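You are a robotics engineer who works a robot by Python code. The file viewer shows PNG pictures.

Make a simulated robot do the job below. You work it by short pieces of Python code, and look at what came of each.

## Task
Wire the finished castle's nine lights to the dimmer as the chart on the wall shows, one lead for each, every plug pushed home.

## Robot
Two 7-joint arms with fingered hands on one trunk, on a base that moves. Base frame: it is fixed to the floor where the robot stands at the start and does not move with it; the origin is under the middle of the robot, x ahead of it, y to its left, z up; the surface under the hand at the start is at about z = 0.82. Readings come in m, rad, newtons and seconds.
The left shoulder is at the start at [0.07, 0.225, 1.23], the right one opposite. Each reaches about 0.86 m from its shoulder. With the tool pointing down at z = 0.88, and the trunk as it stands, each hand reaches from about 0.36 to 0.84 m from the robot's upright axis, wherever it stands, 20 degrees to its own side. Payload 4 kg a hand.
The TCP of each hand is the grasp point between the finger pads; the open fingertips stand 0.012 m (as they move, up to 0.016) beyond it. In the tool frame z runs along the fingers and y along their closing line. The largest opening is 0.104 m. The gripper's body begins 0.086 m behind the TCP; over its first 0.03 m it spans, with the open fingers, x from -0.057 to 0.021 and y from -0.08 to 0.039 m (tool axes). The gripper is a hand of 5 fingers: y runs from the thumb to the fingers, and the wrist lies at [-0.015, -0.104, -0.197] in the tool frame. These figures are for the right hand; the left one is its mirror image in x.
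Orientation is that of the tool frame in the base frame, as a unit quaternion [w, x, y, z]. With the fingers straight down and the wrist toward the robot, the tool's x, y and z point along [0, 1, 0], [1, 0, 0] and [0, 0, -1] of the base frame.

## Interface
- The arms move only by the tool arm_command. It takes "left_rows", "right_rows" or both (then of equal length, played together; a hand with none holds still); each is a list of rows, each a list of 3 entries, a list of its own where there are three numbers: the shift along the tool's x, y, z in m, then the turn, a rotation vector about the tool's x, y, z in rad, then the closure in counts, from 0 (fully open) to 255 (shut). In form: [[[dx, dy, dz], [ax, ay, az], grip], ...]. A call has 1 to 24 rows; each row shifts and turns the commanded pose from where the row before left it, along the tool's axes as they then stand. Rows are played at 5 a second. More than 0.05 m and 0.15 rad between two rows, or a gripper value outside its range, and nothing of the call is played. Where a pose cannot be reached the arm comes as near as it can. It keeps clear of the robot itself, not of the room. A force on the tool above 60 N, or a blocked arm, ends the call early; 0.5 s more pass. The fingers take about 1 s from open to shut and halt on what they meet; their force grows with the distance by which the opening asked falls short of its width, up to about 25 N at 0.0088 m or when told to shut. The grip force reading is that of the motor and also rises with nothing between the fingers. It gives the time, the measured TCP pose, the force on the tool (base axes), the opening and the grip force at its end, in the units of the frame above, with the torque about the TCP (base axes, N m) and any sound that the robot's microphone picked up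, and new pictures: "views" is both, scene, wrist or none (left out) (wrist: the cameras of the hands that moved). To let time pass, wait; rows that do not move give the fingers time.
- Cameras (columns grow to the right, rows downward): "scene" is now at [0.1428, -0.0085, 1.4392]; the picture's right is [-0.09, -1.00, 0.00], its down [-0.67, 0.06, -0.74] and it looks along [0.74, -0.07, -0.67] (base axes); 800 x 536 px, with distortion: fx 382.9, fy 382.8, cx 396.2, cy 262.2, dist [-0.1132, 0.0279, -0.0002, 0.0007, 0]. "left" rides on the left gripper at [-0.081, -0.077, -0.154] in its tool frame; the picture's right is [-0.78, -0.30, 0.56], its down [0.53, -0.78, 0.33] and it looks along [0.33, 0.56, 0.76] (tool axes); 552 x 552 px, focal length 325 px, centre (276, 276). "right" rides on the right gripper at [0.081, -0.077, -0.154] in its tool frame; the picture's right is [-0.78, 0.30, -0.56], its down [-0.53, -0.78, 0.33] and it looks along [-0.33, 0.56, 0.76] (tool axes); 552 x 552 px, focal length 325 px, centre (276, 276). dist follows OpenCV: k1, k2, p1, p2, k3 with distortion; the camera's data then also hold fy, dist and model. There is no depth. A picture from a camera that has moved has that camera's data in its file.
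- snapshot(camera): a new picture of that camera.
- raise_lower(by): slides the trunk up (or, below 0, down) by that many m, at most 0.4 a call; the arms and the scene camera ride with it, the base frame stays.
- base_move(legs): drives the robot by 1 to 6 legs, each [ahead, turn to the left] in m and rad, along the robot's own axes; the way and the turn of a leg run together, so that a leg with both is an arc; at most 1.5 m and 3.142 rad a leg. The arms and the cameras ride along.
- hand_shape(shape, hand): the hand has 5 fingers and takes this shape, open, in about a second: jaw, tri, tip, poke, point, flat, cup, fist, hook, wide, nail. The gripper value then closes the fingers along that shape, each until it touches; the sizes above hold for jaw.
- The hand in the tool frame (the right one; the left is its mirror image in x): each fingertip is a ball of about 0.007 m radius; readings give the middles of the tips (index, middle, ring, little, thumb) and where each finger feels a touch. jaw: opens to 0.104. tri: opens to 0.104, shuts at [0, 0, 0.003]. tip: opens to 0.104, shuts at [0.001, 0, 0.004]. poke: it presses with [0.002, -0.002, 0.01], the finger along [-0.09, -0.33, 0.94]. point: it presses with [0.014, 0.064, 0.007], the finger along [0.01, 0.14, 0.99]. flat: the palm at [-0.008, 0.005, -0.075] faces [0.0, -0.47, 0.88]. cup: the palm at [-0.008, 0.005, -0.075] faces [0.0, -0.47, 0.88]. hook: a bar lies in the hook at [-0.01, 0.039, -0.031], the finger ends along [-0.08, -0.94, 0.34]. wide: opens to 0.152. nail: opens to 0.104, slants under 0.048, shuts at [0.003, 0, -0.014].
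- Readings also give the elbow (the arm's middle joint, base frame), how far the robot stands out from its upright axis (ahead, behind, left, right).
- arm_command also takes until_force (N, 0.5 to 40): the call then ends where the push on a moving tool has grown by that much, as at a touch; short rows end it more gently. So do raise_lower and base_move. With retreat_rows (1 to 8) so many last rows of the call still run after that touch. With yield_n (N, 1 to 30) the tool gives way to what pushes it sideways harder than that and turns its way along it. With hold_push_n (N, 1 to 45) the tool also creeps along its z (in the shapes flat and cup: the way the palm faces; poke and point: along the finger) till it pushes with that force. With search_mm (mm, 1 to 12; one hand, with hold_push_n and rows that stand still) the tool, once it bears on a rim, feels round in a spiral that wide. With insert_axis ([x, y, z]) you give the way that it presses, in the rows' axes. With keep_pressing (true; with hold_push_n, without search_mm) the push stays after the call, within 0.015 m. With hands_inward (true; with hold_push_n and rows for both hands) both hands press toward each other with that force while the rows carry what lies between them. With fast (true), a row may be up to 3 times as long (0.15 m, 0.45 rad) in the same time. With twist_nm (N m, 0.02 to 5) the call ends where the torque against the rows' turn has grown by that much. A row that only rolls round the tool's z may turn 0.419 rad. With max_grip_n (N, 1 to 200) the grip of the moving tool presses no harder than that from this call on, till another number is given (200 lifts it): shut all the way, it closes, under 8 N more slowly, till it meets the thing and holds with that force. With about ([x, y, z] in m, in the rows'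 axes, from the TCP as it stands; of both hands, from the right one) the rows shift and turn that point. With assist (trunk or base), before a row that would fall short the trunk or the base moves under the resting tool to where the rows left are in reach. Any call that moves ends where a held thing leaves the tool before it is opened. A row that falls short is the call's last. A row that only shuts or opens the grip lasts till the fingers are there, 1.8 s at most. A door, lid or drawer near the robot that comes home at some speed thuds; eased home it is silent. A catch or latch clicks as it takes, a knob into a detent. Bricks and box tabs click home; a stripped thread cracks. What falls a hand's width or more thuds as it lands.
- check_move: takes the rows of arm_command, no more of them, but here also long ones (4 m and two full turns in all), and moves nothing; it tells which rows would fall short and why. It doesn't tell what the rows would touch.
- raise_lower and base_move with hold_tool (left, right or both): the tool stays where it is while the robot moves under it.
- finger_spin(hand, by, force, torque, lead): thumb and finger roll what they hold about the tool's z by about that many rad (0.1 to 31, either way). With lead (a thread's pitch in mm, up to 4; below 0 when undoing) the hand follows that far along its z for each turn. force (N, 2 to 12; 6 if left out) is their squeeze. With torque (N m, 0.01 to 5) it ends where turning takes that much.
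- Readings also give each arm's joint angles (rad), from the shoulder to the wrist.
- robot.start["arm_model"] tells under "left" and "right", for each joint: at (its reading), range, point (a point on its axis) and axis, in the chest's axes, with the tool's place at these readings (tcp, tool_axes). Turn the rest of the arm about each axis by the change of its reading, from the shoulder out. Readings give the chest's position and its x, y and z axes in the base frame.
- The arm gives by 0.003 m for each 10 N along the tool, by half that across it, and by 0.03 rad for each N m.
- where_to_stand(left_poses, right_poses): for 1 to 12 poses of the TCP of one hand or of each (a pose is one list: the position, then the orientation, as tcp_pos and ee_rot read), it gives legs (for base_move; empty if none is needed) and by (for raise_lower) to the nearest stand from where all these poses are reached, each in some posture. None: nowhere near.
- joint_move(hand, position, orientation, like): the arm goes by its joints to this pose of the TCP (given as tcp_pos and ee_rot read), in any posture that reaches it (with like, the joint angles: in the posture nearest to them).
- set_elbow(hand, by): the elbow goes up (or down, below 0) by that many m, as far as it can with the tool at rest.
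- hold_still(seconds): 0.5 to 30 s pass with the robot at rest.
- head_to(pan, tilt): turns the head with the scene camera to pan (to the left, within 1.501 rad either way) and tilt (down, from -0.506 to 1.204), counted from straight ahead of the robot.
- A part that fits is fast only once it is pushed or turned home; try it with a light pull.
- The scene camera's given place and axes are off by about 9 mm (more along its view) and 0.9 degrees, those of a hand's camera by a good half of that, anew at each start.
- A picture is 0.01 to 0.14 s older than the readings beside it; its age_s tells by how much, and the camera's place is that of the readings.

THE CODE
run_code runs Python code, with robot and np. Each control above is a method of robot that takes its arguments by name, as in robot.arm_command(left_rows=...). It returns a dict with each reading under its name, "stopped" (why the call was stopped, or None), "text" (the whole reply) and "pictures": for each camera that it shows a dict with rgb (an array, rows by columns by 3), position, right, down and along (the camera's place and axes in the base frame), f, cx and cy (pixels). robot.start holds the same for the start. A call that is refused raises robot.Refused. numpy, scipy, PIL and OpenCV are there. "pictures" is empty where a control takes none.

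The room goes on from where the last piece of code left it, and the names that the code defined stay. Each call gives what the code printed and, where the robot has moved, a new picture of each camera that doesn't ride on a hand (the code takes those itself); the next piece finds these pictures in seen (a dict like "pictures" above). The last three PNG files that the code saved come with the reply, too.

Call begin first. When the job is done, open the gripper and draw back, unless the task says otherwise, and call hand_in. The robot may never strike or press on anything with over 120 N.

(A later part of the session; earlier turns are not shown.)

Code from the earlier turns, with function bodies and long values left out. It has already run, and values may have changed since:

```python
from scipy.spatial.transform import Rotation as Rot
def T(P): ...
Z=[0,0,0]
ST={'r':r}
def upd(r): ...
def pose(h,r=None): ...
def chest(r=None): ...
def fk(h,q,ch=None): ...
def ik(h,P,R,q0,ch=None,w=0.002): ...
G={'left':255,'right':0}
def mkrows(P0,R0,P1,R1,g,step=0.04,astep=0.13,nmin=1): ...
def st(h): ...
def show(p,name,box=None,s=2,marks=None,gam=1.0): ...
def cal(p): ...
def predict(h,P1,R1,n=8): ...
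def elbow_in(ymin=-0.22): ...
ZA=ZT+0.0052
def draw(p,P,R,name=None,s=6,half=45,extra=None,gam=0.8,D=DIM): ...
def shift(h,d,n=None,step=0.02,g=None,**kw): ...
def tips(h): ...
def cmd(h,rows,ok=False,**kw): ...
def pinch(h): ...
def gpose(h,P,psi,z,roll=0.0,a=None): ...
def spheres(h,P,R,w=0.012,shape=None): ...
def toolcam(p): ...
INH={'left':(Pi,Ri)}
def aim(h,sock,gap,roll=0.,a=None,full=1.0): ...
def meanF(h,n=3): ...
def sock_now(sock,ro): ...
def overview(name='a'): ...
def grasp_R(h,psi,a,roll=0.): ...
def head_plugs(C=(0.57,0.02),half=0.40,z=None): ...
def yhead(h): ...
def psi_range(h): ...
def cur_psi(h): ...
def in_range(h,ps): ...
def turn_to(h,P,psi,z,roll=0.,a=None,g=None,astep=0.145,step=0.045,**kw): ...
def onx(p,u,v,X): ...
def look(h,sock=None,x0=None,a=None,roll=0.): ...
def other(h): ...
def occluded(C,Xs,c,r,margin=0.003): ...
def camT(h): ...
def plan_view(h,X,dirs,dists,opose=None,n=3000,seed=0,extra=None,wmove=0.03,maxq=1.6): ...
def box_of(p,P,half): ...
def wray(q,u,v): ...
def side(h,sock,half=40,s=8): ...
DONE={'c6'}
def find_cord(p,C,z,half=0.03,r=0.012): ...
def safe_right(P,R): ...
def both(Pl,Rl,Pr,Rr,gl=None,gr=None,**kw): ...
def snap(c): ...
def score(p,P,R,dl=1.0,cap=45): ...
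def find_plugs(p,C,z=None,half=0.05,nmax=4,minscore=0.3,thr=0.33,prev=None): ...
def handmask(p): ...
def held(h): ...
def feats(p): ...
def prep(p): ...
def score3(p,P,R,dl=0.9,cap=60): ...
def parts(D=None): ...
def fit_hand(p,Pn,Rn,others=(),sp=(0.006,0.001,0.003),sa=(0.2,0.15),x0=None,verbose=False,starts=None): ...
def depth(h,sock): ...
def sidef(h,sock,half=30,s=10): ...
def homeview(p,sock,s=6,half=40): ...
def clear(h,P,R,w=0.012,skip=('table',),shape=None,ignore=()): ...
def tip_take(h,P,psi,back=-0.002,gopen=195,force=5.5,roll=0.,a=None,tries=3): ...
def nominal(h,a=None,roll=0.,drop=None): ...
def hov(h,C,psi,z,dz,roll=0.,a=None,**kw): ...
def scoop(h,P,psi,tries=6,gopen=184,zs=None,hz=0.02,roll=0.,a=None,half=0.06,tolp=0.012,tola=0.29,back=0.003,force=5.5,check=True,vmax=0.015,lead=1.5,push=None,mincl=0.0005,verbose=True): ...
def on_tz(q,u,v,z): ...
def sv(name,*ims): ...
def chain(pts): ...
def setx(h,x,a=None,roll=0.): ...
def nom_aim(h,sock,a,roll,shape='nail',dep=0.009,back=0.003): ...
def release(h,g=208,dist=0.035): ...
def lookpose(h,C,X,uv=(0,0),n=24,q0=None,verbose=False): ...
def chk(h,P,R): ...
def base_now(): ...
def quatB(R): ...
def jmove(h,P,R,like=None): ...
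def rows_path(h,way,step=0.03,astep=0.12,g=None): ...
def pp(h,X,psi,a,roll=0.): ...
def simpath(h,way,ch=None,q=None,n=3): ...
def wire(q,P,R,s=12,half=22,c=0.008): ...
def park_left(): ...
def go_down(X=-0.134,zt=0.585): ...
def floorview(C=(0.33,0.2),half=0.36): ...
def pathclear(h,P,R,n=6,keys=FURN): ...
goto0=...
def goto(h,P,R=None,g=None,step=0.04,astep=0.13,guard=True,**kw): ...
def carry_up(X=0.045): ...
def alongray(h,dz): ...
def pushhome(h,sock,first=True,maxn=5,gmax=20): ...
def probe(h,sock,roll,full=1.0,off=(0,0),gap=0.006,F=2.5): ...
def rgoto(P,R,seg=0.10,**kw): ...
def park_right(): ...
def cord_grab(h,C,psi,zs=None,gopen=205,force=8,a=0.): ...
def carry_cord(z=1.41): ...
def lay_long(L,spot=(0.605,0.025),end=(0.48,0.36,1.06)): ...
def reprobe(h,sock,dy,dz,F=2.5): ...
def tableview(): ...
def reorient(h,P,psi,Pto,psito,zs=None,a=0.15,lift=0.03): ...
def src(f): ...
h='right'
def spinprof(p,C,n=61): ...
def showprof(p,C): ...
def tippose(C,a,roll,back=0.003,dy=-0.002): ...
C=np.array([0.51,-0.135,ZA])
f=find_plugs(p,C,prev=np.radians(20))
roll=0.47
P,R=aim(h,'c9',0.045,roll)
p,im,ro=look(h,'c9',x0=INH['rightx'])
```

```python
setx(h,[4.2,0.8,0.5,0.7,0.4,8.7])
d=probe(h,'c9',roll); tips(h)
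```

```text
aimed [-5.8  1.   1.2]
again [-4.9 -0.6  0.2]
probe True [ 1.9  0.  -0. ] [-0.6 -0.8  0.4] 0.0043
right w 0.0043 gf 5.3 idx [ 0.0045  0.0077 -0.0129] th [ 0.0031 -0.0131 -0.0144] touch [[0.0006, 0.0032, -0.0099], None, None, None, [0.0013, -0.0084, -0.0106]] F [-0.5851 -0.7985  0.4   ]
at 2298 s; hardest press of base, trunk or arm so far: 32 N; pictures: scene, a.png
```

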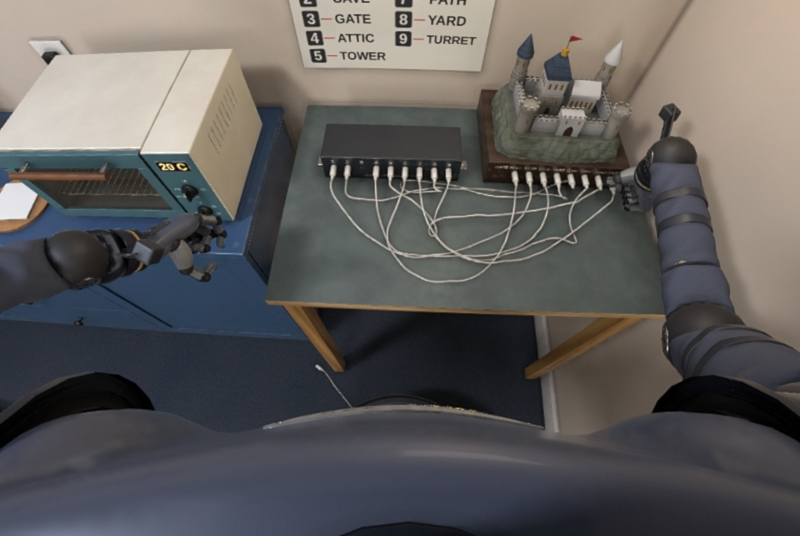

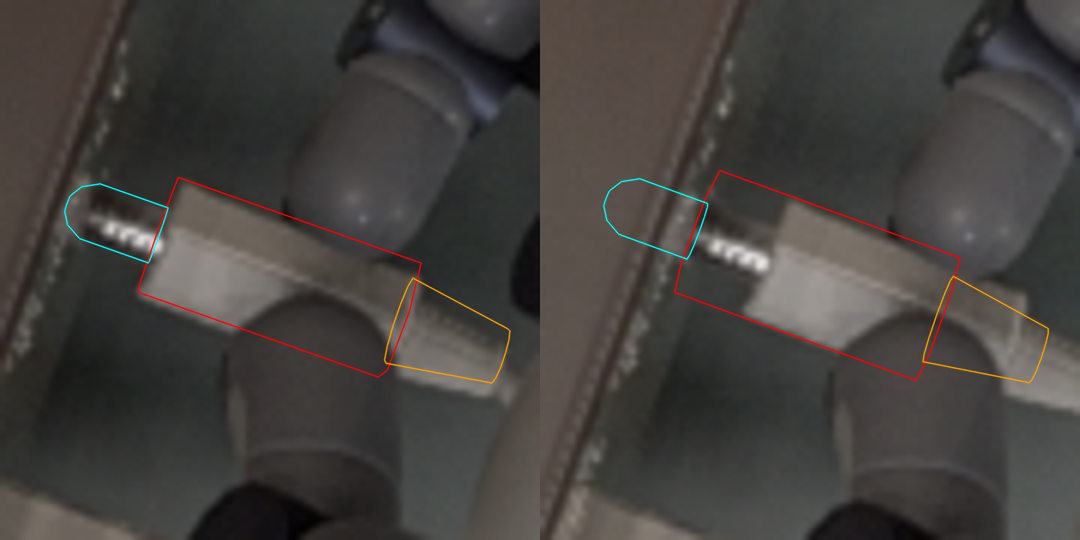

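```python
r=shift(h,[0.005,-0.0003,0.0005],n=7,until_force=5,max_grip_n=12,ok=True); print(bool(r['stopped']),r.get('heard'),depth(h,'c9').round(1),T(r[h+'_wrist_force']).round(1)); tips(h)
p=cal(snap(h)); q=toolcam(p); sv('a',draw(q,*INH[h],s=6,half=45),homeview(p,'c9',half=45))
```

```text
True None [ 3.8 -0.7 -0. ] [-1.8 -0.7  0.5]
right w 0.002 gf 12.4 idx [ 0.0045  0.0077 -0.0129] th [ 0.0029 -0.0115 -0.0148] touch [[0.0018, 0.0029, -0.0092], None, None, None, [0.0009, -0.0077, -0.0088]] F [-1.8168 -0.6849  0.5   ]
at 2303 s; hardest press of base, trunk or arm so far: 32 N; pictures: scene, a.png
```

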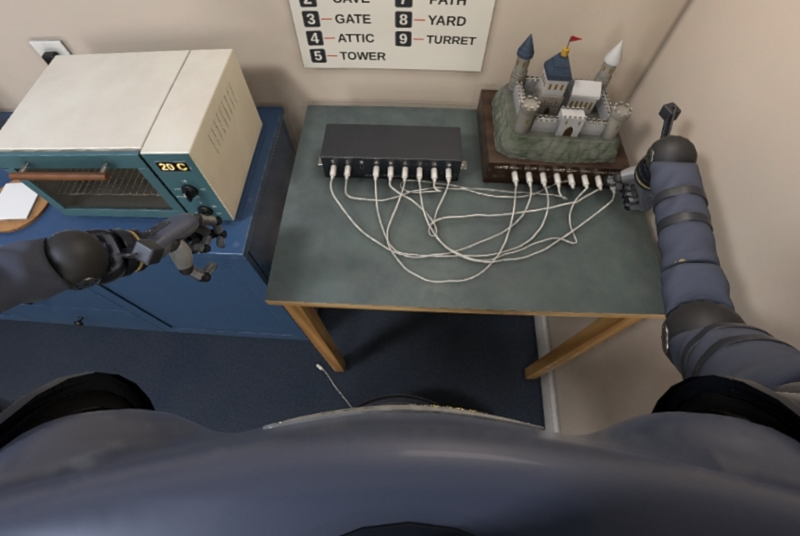

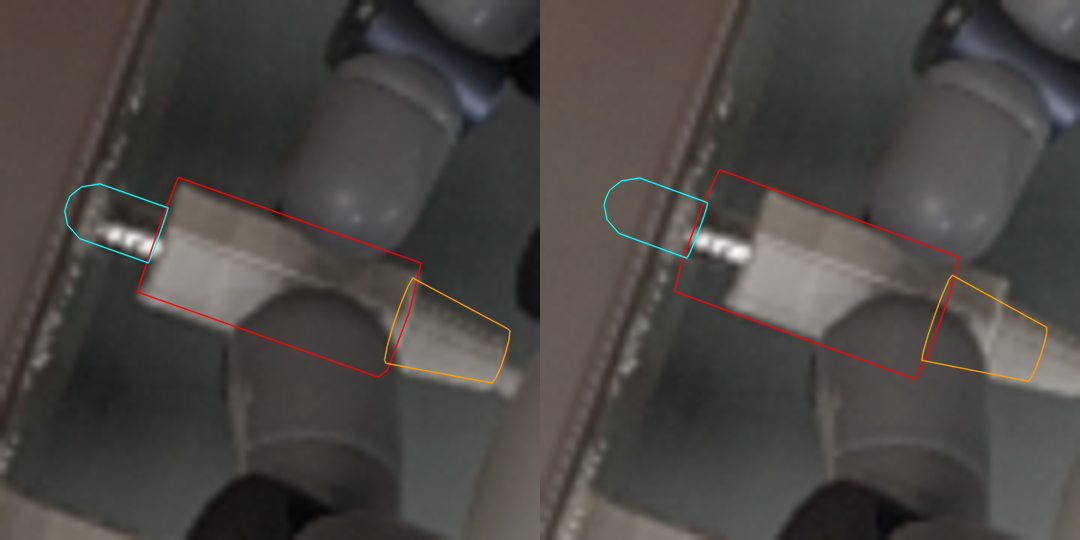

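```python
ok=pushhome(h,'c9',first=False,maxn=3); print(ok); tips(h)
if ok:
    release(h); DONE.add('c9')
p=cal(snap(h)); sv('a',homeview(p,'c9',half=45),show(p,None,None,1)); st(h)
```

```text
0 True None [-1.7 -0.6  0.6] [ 4.2  0.1 -0.2] 0.002
1 True None [-3.7 -0.9  0.4] [ 4.5 -0.1 -0.1] 0.002
2 False None [-8.7 -0.3  1.1] [ 5.5 -0.9 -0.9] 0.002
False
right w 0.002 gf 19.8 idx [ 0.0045  0.0077 -0.0129] th [ 0.0024 -0.0123 -0.0152] touch [[0.0012, 0.0022, -0.0083], None, None, None, [0.0014, -0.0082, -0.0083]] F [-8.6519 -0.3224  1.1   ]
right P [ 0.6886 -0.2897  0.8495] F [-8.6519 -0.3224  1.1   ] w 0.002 gf 19.8 elb [ 0.2896 -0.2193  1.0648] q [0.478, 0.468, -0.03, 1.068, 0.255, -1.218, 1.693] t 2311.6
at 2312 s; hardest press of base, trunk or arm so far: 32 N; pictures: scene, a.png
```

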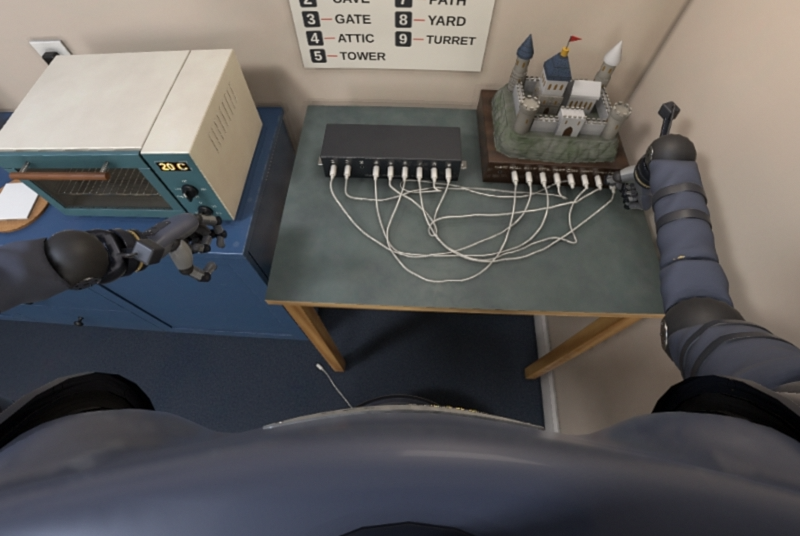

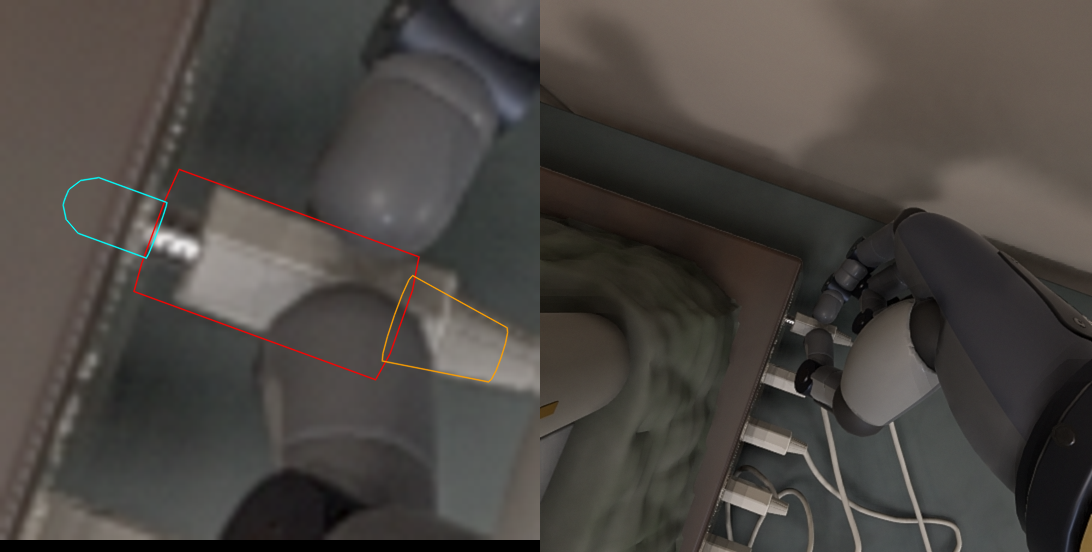

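```python
r=shift(h,[0.004,-0.0003,0.0012],n=6,until_force=7,max_grip_n=20,ok=True); print(bool(r['stopped']),r.get('heard'),depth(h,'c9').round(1),T(r[h+'_wrist_force']).round(1)); tips(h)
p=cal(snap(h)); sv('a',homeview(p,'c9',half=45))
```

```text
False snap [10.2 -0.1 -0.2] [-8.7 -0.2  1.7]
right w 0.0024 gf 19.5 idx [ 0.0045  0.0077 -0.0129] th [ 0.0033 -0.0114 -0.0147] touch [[0.0007, 0.0026, -0.0094], None, None, None, [0.0011, -0.0082, -0.0091]] F [-8.6672 -0.2235  1.7   ]
at 2317 s; hardest press of base, trunk or arm so far: 32 N; pictures: scene, a.png
```

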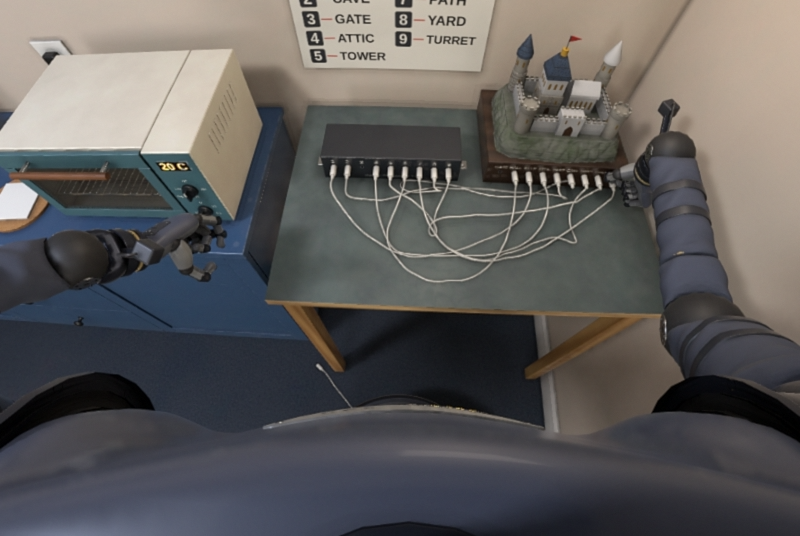

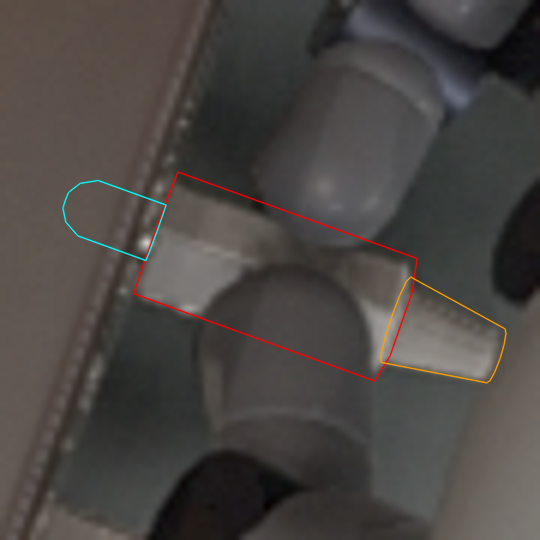

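```python
r=shift(h,[0.003,0,0.0005],n=4,until_force=6,max_grip_n=22,ok=True); print('after',T(r[h+'_wrist_force']).round(1),depth(h,'c9').round(1))
release(h); DONE.add('c9')
p=cal(snap(h)); sv('a',homeview(p,'c9',half=45),show(p,None,(150,220,350,420),2.7)); st(h)
```

```text
after [-13.3  -1.    1.3] [11.6 -1.   3.7]
right w 0.0198 gf 0.2 idx [ 0.0031  0.0176 -0.0127] th [ 0.0023 -0.0182 -0.0151] touch None F [ 0.327  -0.1519  0.3   ]
right P [ 0.677  -0.3024  0.8796] F [ 0.2129 -0.0684 -0.4   ] w 0.0195 gf 0.1 elb [ 0.2747 -0.2331  1.0639] q [0.433, 0.511, 0.012, 1.199, 0.288, -1.314, 1.681] t 2323.7
at 2324 s; hardest press of base, trunk or arm so far: 32 N; pictures: scene, a.png
```

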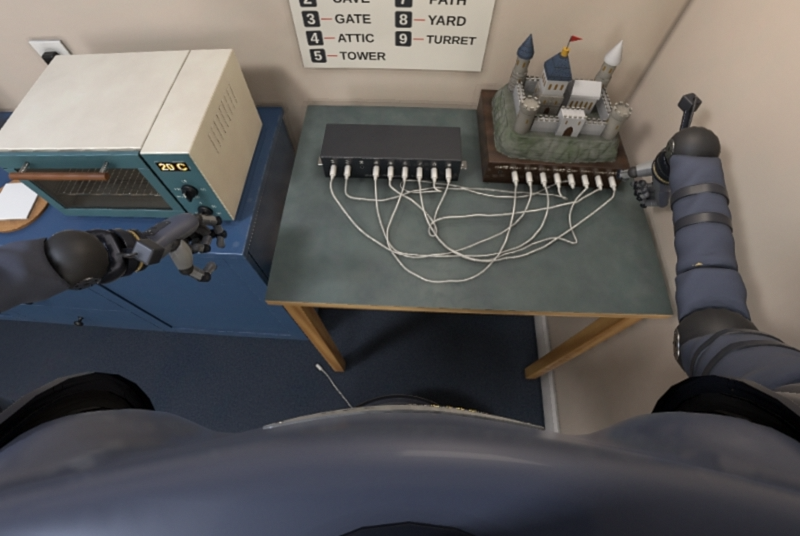

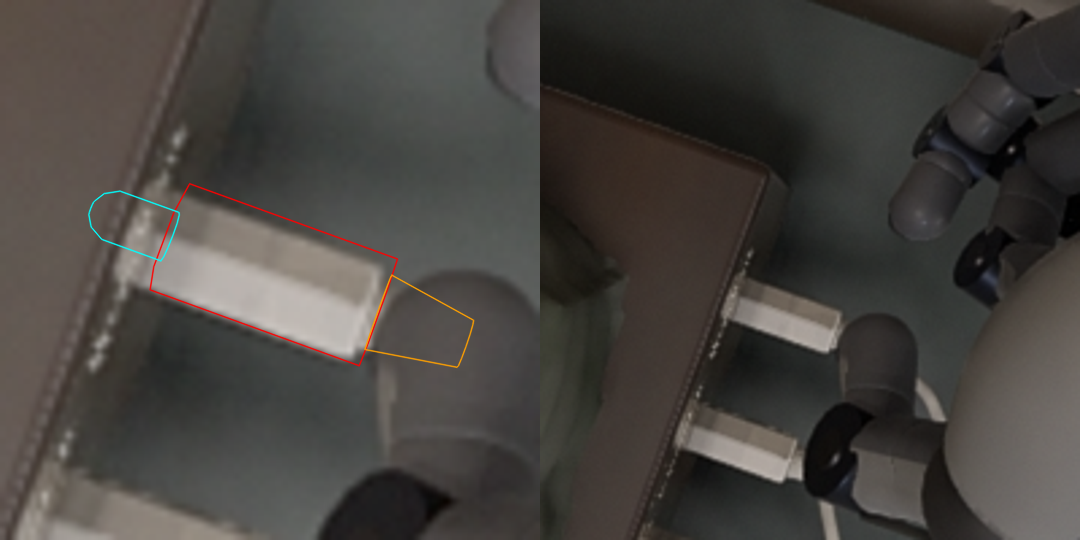

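```python
shift(h,[-0.01,0.02,0.02],n=1)
park_right()
b=base_now(); r=upd(robot.base_move(legs=[[float(-0.20-b[0]),0]])); print(r['stopped'],r.get('heard'),base_now())
for hh in ('left','right'):
    c,r_=spheres(hh,*pose(hh),0.03); print(hh,(c[:,0]+r_).max()); assert (c[:,0]+r_).max()<0.395
dz=0.585-chest()[0][2]; assert pinch('left')[2]+dz>0.12 and pinch('right')[2]+dz>0.12
for k in range(2):
    r=upd(robot.raise_lower(by=float(dz/2))); assert not r['stopped'],r['stopped']
st('left'); st('right')
sv('a',floorview((0.3,0.22)))
```

```text
elbow [ 0.2324 -0.2461  1.0502] -> [ 0.2525 -0.1762  1.0276]
right P [ 0.5071 -0.1469  1.0199] F [ 1.5056 -0.5773 -0.1   ] w 0.0289 gf 0.0 elb [ 0.1687 -0.2275  1.026 ] q [0.049, 0.469, -0.059, 2.34, 0.04, -1.826, 1.079] t 2333.6
None None [-0.2019  0.1315  0.044 ]
left 0.24225748928788493
right 0.29774414530072846
left P [0.1792 0.4534 0.2047] F [-0.6004 -0.6997 -0.8   ] w 0.0283 gf 0.1 elb [-0.1232  0.6897  0.5661] q [1.304, 1.515, -2.04, 2.101, 0.679, -0.269, 1.114] t 2346.0
right P [ 0.2544 -0.1576  0.2875] F [0.0836 0.1141 0.7   ] w 0.0289 gf 0.2 elb [-0.0839 -0.2352  0.2919] q [0.049, 0.468, -0.059, 2.34, 0.04, -1.827, 1.079] t 2346.0
at 2346 s; hardest press of base, trunk or arm so far: 32 N; pictures: scene, a.png
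```

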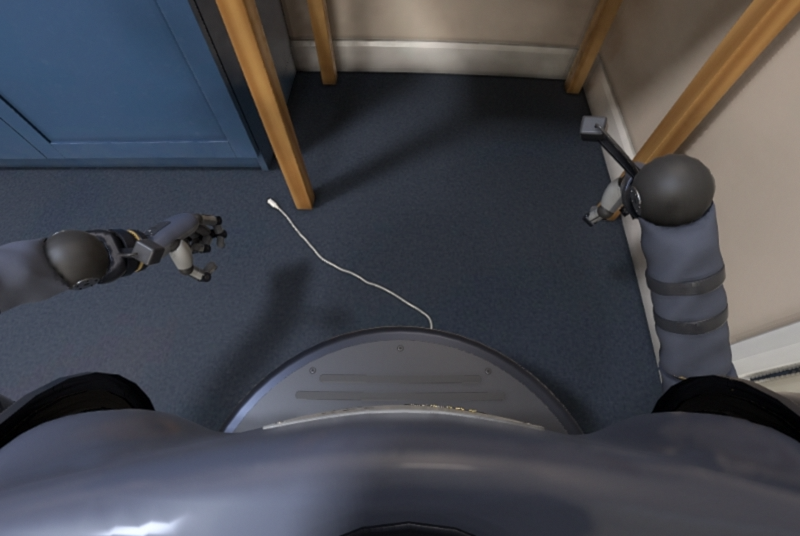

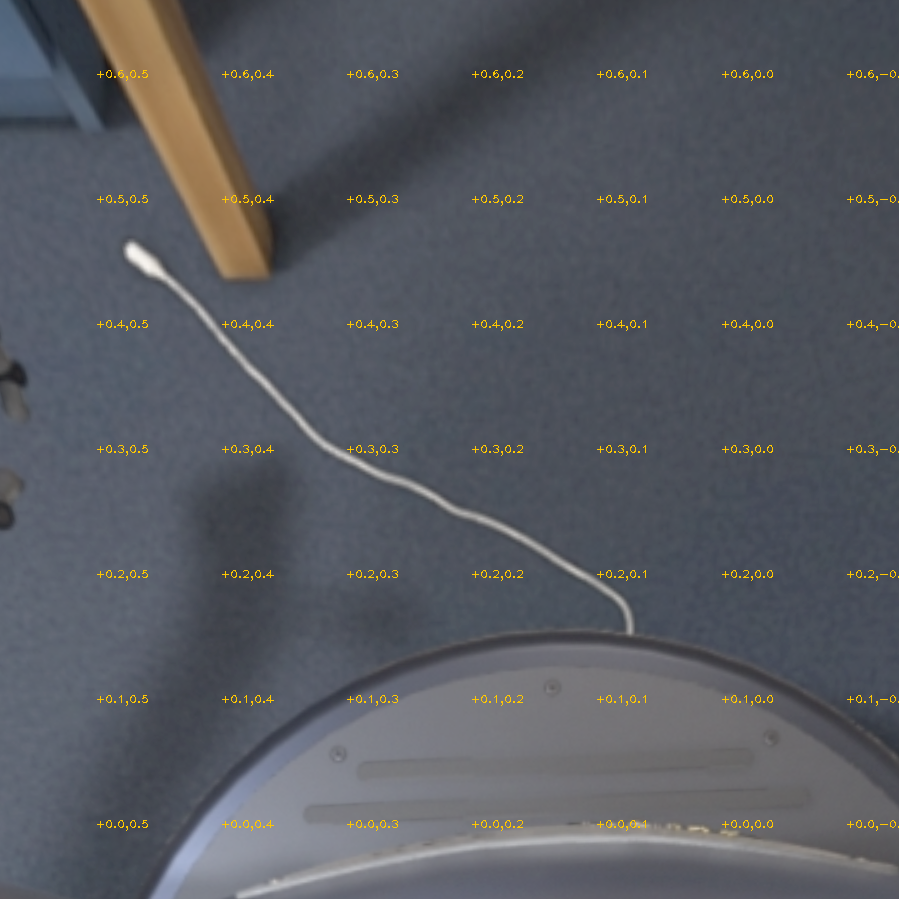

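```python
h='right'
Cc=np.array([0.282,0.30,0.002]); psi=np.radians(66)
way=[gpose(h,(0.27,0.05),np.radians(60),0.15,0,0.25),gpose(h,Cc,psi,0.06,0,0.25),gpose(h,Cc,psi,0.005,0,0.25),gpose(h,(0.23,0.0),np.radians(75),0.03,0,0.25),gpose(h,(0.29,0.22),np.radians(72),0.05,0,0.4),gpose(h,(0.29,0.22),np.radians(72),0.006,0,0.4)]
print(robot.check_move(right_rows=rows_path(h,way,0.3,0.6))['text'][:300])
cl,rl=spheres('left',*pose('left'),0.03)
q0=np.array(ST['r'][h+'_joint angles'])
for w in way:
    c,r_=spheres(h,*w,0.03); q0,e=ik(h,*w,q0); print(clear(h,*w,0.03),'to left',(np.linalg.norm(c[:,None]-cl[None],axis=2)-r_[:,None]-rl[None]).min().round(3),'elbow',fk(h,q0)[2][3].round(3),round(e,4))
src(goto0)
```

```text
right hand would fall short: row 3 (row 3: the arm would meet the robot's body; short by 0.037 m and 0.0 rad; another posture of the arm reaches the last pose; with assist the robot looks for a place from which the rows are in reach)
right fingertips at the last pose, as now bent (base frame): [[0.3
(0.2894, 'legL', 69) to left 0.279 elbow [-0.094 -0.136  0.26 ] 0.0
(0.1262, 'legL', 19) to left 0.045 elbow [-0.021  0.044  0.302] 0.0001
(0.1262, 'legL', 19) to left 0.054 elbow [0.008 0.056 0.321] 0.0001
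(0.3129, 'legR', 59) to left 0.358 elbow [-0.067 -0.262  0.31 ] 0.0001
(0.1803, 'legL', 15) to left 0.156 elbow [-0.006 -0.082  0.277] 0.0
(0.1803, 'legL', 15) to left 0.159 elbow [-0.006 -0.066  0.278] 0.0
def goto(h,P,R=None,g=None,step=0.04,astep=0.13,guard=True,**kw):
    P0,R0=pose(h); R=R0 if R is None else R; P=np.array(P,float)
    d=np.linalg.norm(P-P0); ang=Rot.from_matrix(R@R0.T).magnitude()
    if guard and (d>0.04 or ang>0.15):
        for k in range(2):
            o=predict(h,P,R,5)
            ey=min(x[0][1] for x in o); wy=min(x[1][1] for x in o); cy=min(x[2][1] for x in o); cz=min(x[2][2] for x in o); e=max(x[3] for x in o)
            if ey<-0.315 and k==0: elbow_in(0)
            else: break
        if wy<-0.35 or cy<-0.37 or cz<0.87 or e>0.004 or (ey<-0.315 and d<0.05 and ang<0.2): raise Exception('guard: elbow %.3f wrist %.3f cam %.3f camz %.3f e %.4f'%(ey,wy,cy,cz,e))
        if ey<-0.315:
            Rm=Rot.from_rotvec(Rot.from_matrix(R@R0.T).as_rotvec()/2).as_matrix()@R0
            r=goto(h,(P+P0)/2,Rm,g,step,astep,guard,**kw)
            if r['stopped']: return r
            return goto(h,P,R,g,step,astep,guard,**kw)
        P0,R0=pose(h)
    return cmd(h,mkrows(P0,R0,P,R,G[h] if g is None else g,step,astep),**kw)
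at 2350 s; hardest press of base, trunk or arm so far: 32 N; pictures: scene
```

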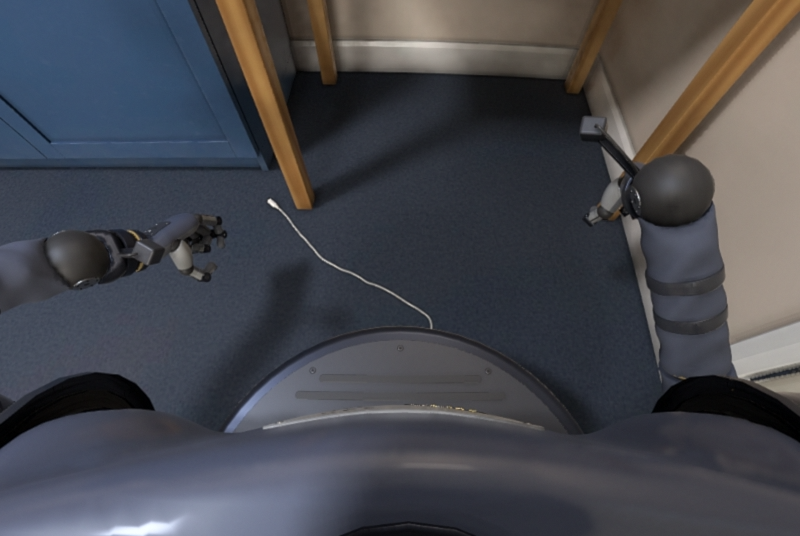

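```python
h='left'
Cc=np.array([0.305,0.36,0.002]); psi=np.radians(-120)
way=[gpose(h,Cc,psi,0.06,0,0.25),gpose(h,Cc,psi,0.005,0,0.25),gpose(h,(0.26,0.2),np.radians(-105),0.03,0,0.25),gpose(h,(0.26,-0.02),np.radians(-95),0.02,0,0.25)]
print(robot.check_move(left_rows=rows_path(h,way,0.3,0.6))['text'][:200])
cl,rl=spheres('right',*pose('right'),0.03)
for w in way:
    c,r_=spheres(h,*w,0.03); print(clear(h,*w,0.03),'to right',(np.linalg.norm(c[:,None]-cl[None],axis=2)-r_[:,None]-rl[None]).min().round(3))
hov(h,Cc,psi,0.008,0.045,a=0.25,g=195)
p=cal(snap(h)); fc=find_cord(p,Cc,0.002,half=0.03); print(fc, None if fc is None else np.degrees(fc[1]))
sv('a',show(p,None,None,1))
```

```text
every row is in reach
left fingertips at the last pose, as now bent (base frame): [[0.274, -0.064, 0.018], [0.254, -0.041, 0.049], [0.255, -0.022, 0.052], [0.257, -0.009, 0.056], [0.232, -0.053, 0.02]
(0.0554, 'legL', 59) to right 0.436
(0.0554, 'legL', 59) to right 0.465
(0.1545, 'legL', 59) to right 0.289
(0.3164, 'wallR', 69) to right 0.105
(array([0.3131, 0.3523, 0.002 ]), np.float64(-2.396121775137991), np.float64(0.004332783928322944)) -137.28766491480175
at 2355 s; hardest press of base, trunk or arm so far: 32 N; pictures: scene, a.png
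```

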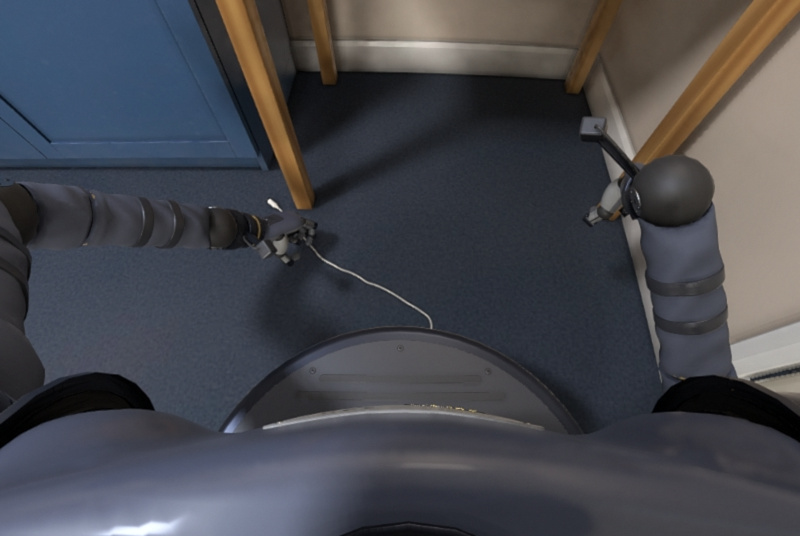

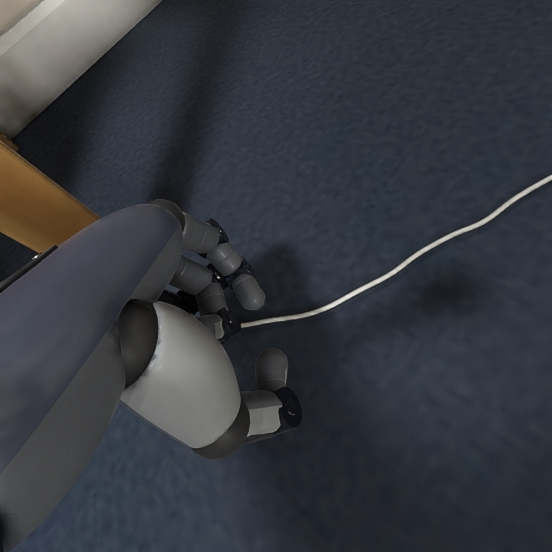

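```python
print(clear(h,*gpose(h,fc[0],np.radians(-130),0.005,0,0.25),0.03))
cord_grab(h,fc[0],np.radians(-130),zs=0.,a=0.25)
cmd(h,rows_path(h,[pp(h,(0.305,0.345,0.025),-130,0.25),pp(h,(0.24,0.27,0.03),-120,0.25),pp(h,(0.25,0.12,0.03),-100,0.25),pp(h,(0.265,-0.02,0.022),-92,0.25)],0.02,0.1)); tips(h)
p=cal(snap(h)); sv('a',show(p,None,None,1))
```

```text
(0.0397, 'legL', 59)
[0.3127 0.352  0.0081] [-0.2434  0.266   2.    ]
left w 0.0 gf 8.4 idx [-0.0045  0.0024 -0.0151] th [-0.0023 -0.01   -0.0149] touch [None, None, None, None, [0.0012, -0.0047, -0.0071]] F [-1.3836 -0.2134  2.6   ]
[0.3128 0.3527 0.0069]
left w 0.0 gf 3.7 idx [-0.0054  0.0028 -0.0133] th [-0.0023 -0.01   -0.0149] touch None F [ 0.2586 -0.3648 -0.2   ]
at 2367 s; hardest press of base, trunk or arm so far: 32 N; pictures: scene, a.png
```

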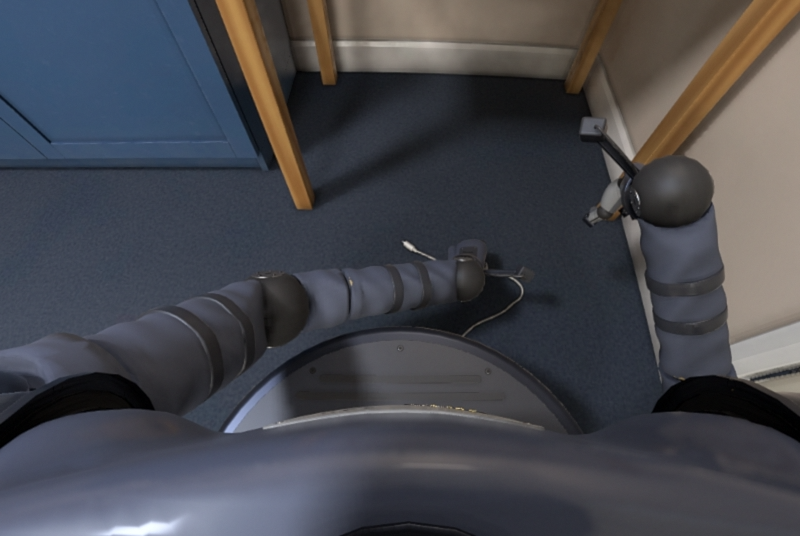

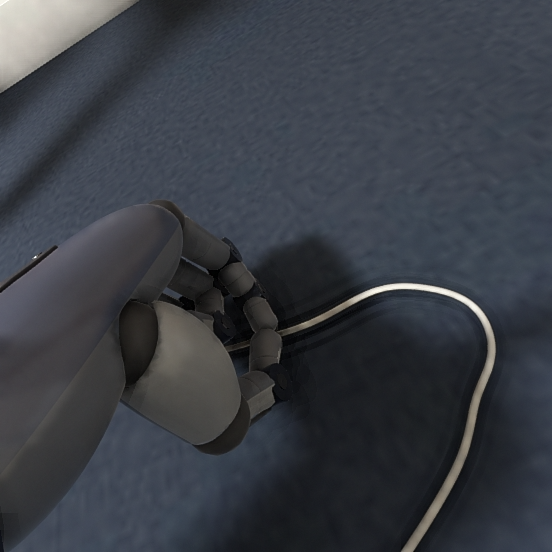

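```python
shift(h,[0,0,-0.012],n=2); cmd(h,[[Z,Z,184]],max_grip_n=5.5); shift(h,[0,0,0.05],n=2)
cmd(h,rows_path(h,[pp(h,(0.24,0.3,0.16),-95,0.3),pp(h,(0.16,0.52,0.22),-95,0.35)],0.045,0.145))
f,ps=head_plugs((0.3,0.1),0.25,0.0052); print([(x[0].round(3),np.degrees(x[1]).round(),x[2]) for x in f])
sv('a',floorview((0.25,0.1),0.28))
```

```text
[(array([0.327, 0.132, 0.005]), np.float64(41.0), np.float64(353.25))]
at 2377 s; hardest press of base, trunk or arm so far: 32 N; pictures: scene, a.png
```

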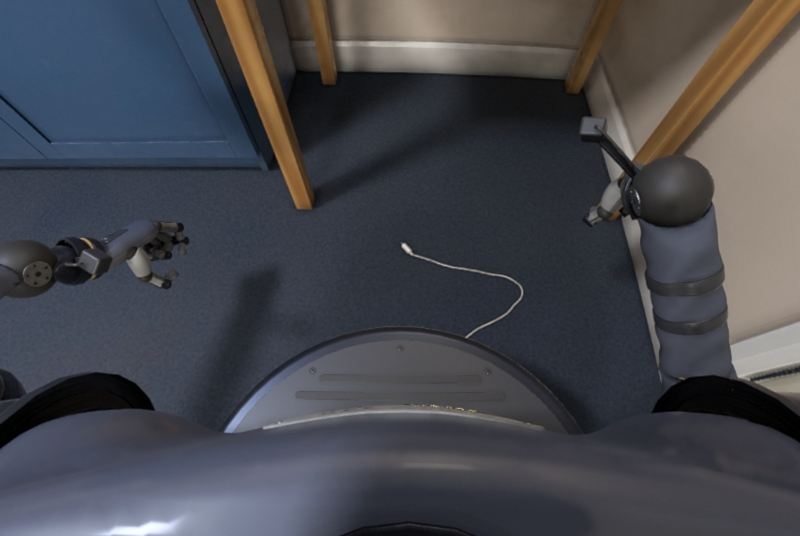

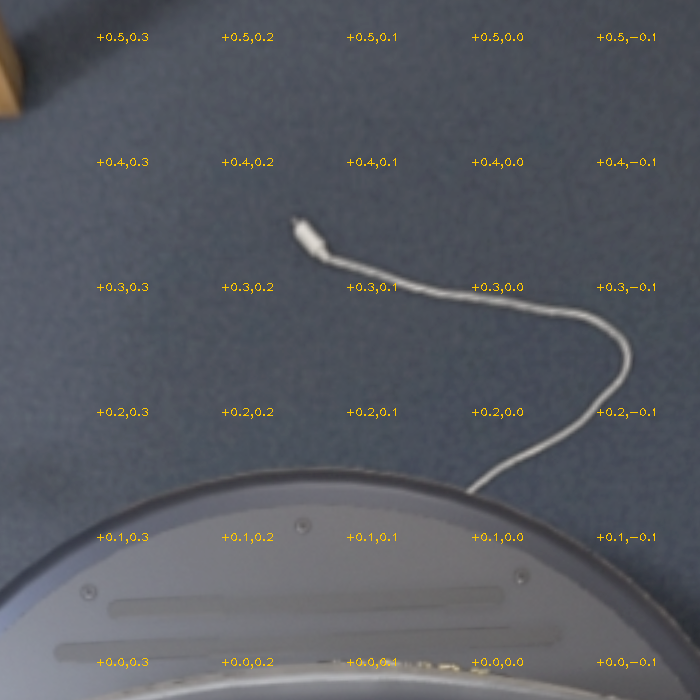

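```python
CZMIN=0.05
def goto0(h,P,R=None,g=None,step=0.04,astep=0.13,guard=True,**kw):
    P0,R0=pose(h); R=R0 if R is None else R; P=np.array(P,float)
    d=np.linalg.norm(P-P0); ang=Rot.from_matrix(R@R0.T).magnitude()
    if guard and (d>0.04 or ang>0.15):
        for k in range(2):
            o=predict(h,P,R,5)
            ey=min(x[0][1] for x in o); wy=min(x[1][1] for x in o); cy=min(x[2][1] for x in o); cz=min(x[2][2] for x in o); e=max(x[3] for x in o)
            if ey<-0.315 and k==0: elbow_in(0)
            else: break
        if wy<-0.35 or cy<-0.37 or cz<CZMIN or e>0.004 or (ey<-0.315 and d<0.05 and ang<0.2): raise Exception('guard: elbow %.3f wrist %.3f cam %.3f camz %.3f e %.4f'%(ey,wy,cy,cz,e))
        if ey<-0.315:
            Rm=Rot.from_rotvec(Rot.from_matrix(R@R0.T).as_rotvec()/2).as_matrix()@R0
            r=goto(h,(P+P0)/2,Rm,g,step,astep,guard,**kw)
            if r['stopped']: return r
            return goto(h,P,R,g,step,astep,guard,**kw)
        P0,R0=pose(h)
    return cmd(h,mkrows(P0,R0,P,R,G[h] if g is None else g,step,astep),**kw)
h='right'; C=np.array([0.333,0.132,0.0052]); psi=np.radians(41)
way=[gpose(h,(0.31,0.05),psi,0.16),gpose(h,C,psi,0.05),gpose(h,C,psi,0.005)]
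t=robot.check_move(right_rows=rows_path(h,way,0.3,0.6))['text']; print(t[:250]); print([clear(h,*w,0.03) for w in way])
if t.startswith('every'):
    goto(h,*way[0],g=184,step=0.045); hov(h,C,psi,0.008,0.045); st(h)
    p=cal(snap(h)); f=find_plugs(p,C,z=0.0052,prev=psi); print([(x[0].round(4),np.degrees(x[1]).round(),round(x[2],2)) for x in f]); sv('a',show(p,None,None,1))
```

```text
every row is in reach
right fingertips at the last pose, as now bent (base frame): [[0.362, 0.061, 0.005], [0.329, 0.07, 0.031], [0.312, 0.063, 0.032], [0.3, 0.057, 0.034], [0.338, 0.098, 0.006]]
[(0.2618, 'legL', 69), (0.1825, 'legL', 69), (0.1825, 'legL', 69)]
right P [0.3288 0.1514 0.0398] F [-0.4027 -0.6692 -0.1   ] w 0.029 gf 0.2 elb [ 0.0332 -0.086   0.2963] q [0.468, 0.058, -1.147, 1.196, -0.305, -1.325, 2.21] t 2384.1
[(array([0.3039, 0.1382, 0.0052]), np.float64(29.0), np.float64(0.4))]
at 2384 s; hardest press of base, trunk or arm so far: 32 N; pictures: scene, a.png
```

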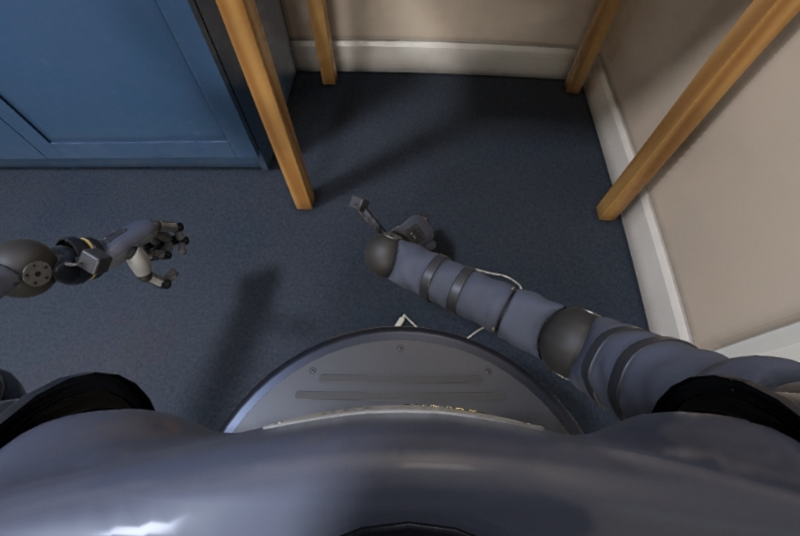

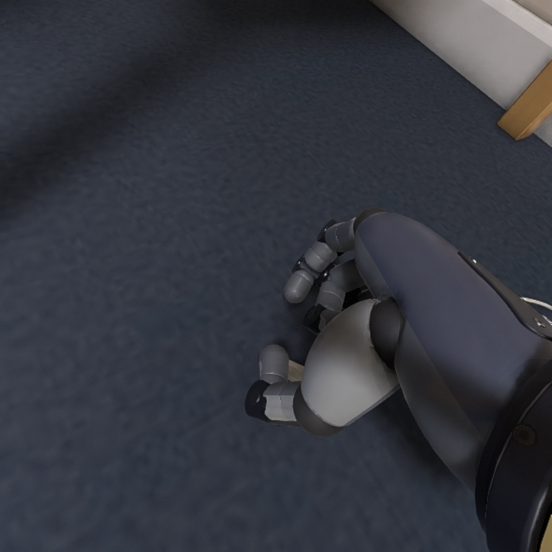

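```python
C=np.array([0.295,0.138,0.0052]); hov(h,C,np.radians(35),0.008,0.05)
p=cal(snap(h)); f=find_plugs(p,C,z=0.0052,prev=np.radians(30)); print([(x[0].round(4),np.degrees(x[1]).round(),round(x[2],2)) for x in f]); sv('a',show(p,None,None,1))
```

```text
[(array([0.2946, 0.1387, 0.0052]), np.float64(40.0), np.float64(0.7))]
at 2389 s; hardest press of base, trunk or arm so far: 32 N; pictures: scene, a.png
```

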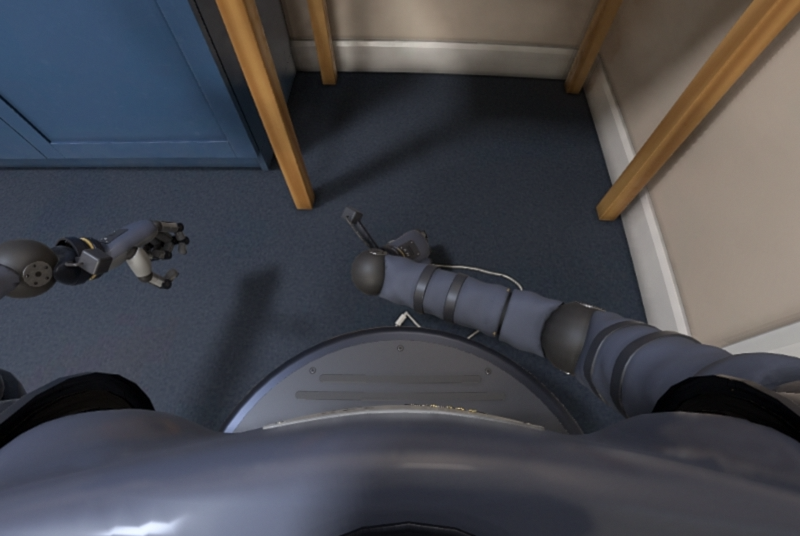

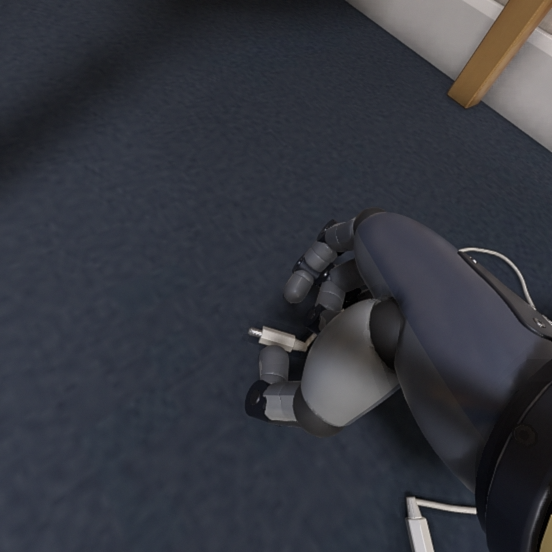

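```python
print(chk(h,*gpose(h,f[0][0],f[0][1],0.004))[:120])
ok,hist=scoop(h,f[0][0],f[0][1],zs=0.,back=0.0035); print(ok)
if ok:
    shift(h,[0,0,0.04],n=4); tips(h); p,im,ro=look(h,None); sv('a',im,show(p,None,None,1))
else: sv('a',show(cal(snap(h)),None,None,1))
```

```text
every row is in reach
right fingertips at the last pose, as now bent (base frame): [[0.323, 0.072, 0.0], [0.29, 0.083, 0
0 2388.6 [0.2911 0.1391 0.0052] 40.0 0.67 d 0.01 ang 0.09 speed 0.0 (0.2099, 'legL', 69)
1 2393.1 [0.2896 0.1409 0.0052] 44.0 0.8 d 0.0023 ang 0.07 speed 0.0005 (0.2154, 'legL', 68)
right w 0.0066 gf 5.6 idx [ 0.0036  0.0093 -0.0137] th [ 0.003  -0.0126 -0.0149] touch [[0.0018, 0.0057, -0.0124], None, None, None, [0.0021, -0.0083, -0.0126]] F [-0.8816 -0.8442  3.3   ]
pinch [0.2873 0.1384 0.0077] 2394.1 2396.5
True
right w 0.0069 gf 3.0 idx [ 0.0032  0.0087 -0.0134] th [ 0.003  -0.0126 -0.0149] touch [[0.003, 0.0042, -0.0129], None, None, None, [0.0019, -0.0063, -0.0145]] F [ 0.3344  0.4563 -0.4   ]
in hand [ 2.2 -0.8  2.  -2.1  1.1 -0.7] score 0.8 Pi [ 0.0039 -0.0008 -0.0116]
at 2398 s; hardest press of base, trunk or arm so far: 32 N; pictures: scene, a.png
```

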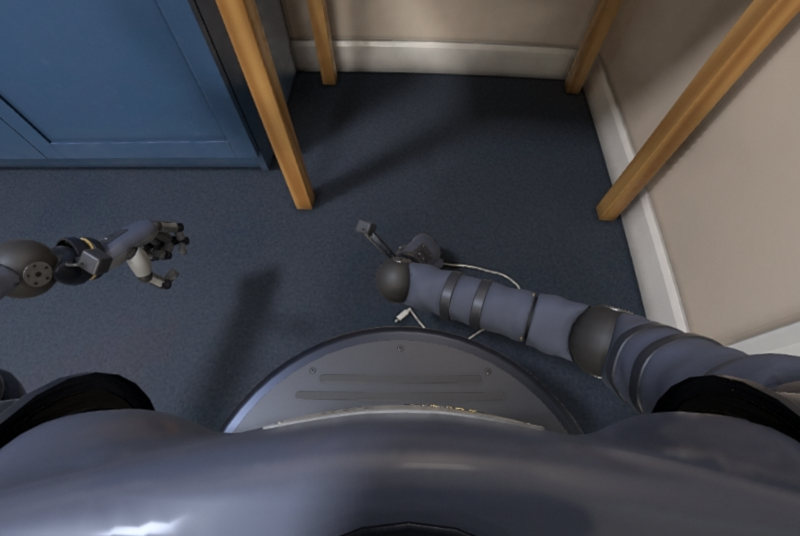

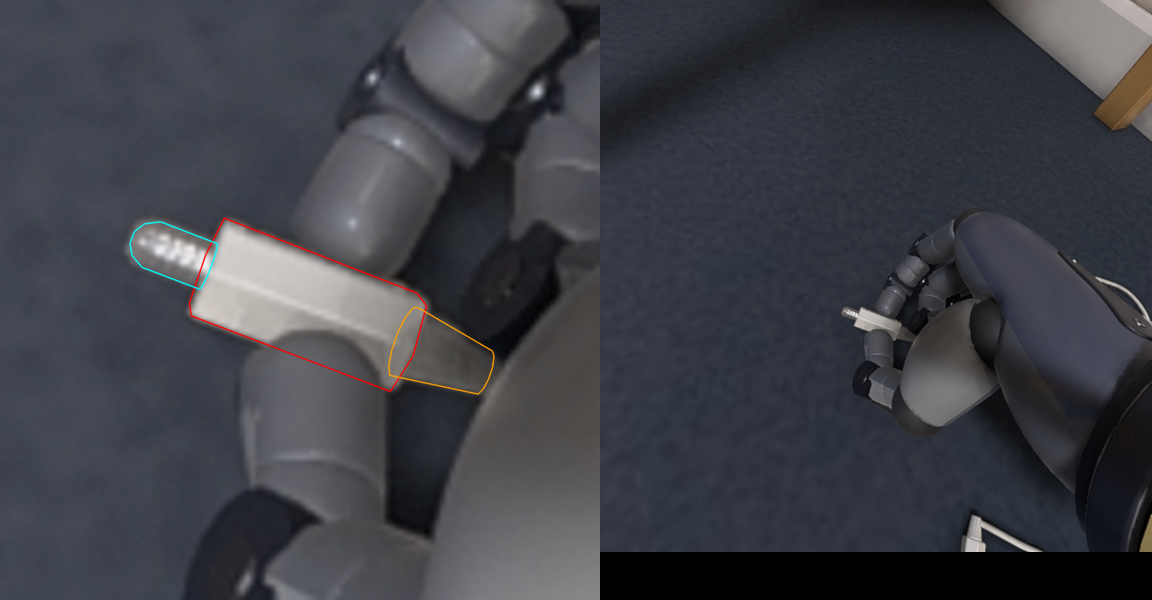

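```python
cmd(h,[[Z,Z,255]],max_grip_n=7); tips(h)
goto(h,*gpose(h,(0.265,0.03),np.radians(45),0.27,0,0.35),step=0.025); tips(h); s0=snap('scene')
r=upd(robot.raise_lower(by=0.365)); print(r['stopped'],r.get('heard')); tips(h); s1=snap('scene')
r=upd(robot.raise_lower(by=float(1.315-chest()[0][2]))); print(r['stopped'],r.get('heard')); tips(h); s2=snap('scene'); st(h)
sv('a',*[show(s,None,(300,150,660,440),1.5) for s in (s0,s1,s2)])
```

```text
right w 0.0069 gf 3.0 idx [ 0.0032  0.0087 -0.0134] th [ 0.003  -0.0126 -0.0149] touch [[0.0028, 0.0033, -0.0131], None, None, None, [0.0024, -0.0064, -0.0145]] F [0.7602 0.3196 0.1   ]
right w 0.0069 gf 3.0 idx [ 0.0038  0.0088 -0.0142] th [ 0.003  -0.0141 -0.0145] touch [[0.0026, 0.0045, -0.013], None, None, None, [0.004, -0.0076, -0.014]] F [-0.4637 -0.2739 -0.6   ]
None None
right w 0.0069 gf 3.4 idx [ 0.0038  0.0088 -0.0142] th [ 0.003  -0.0141 -0.0145] touch [[0.0028, 0.0039, -0.0125], None, None, None, [0.0025, -0.0076, -0.0137]] F [ 0.0305 -0.1977 -0.6   ]
None None
right w 0.0063 gf 3.0 idx [ 0.0043  0.0091 -0.0136] th [ 0.003  -0.0141 -0.0145] touch [[0.0027, 0.0037, -0.0134], None, None, None, [0.0039, -0.0082, -0.014]] F [ 0.6997 -0.6004 -0.3   ]
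right P [0.2677 0.0326 0.9836] F [ 0.6997 -0.6004 -0.3   ] w 0.0063 gf 3.0 elb [ 0.0614 -0.2452  1.0892] q [0.634, 0.565, -1.127, 2.185, 0.089, -1.888, 2.044] t 2414.4
at 2414 s; hardest press of base, trunk or arm so far: 32 N; pictures: scene, a.png
```

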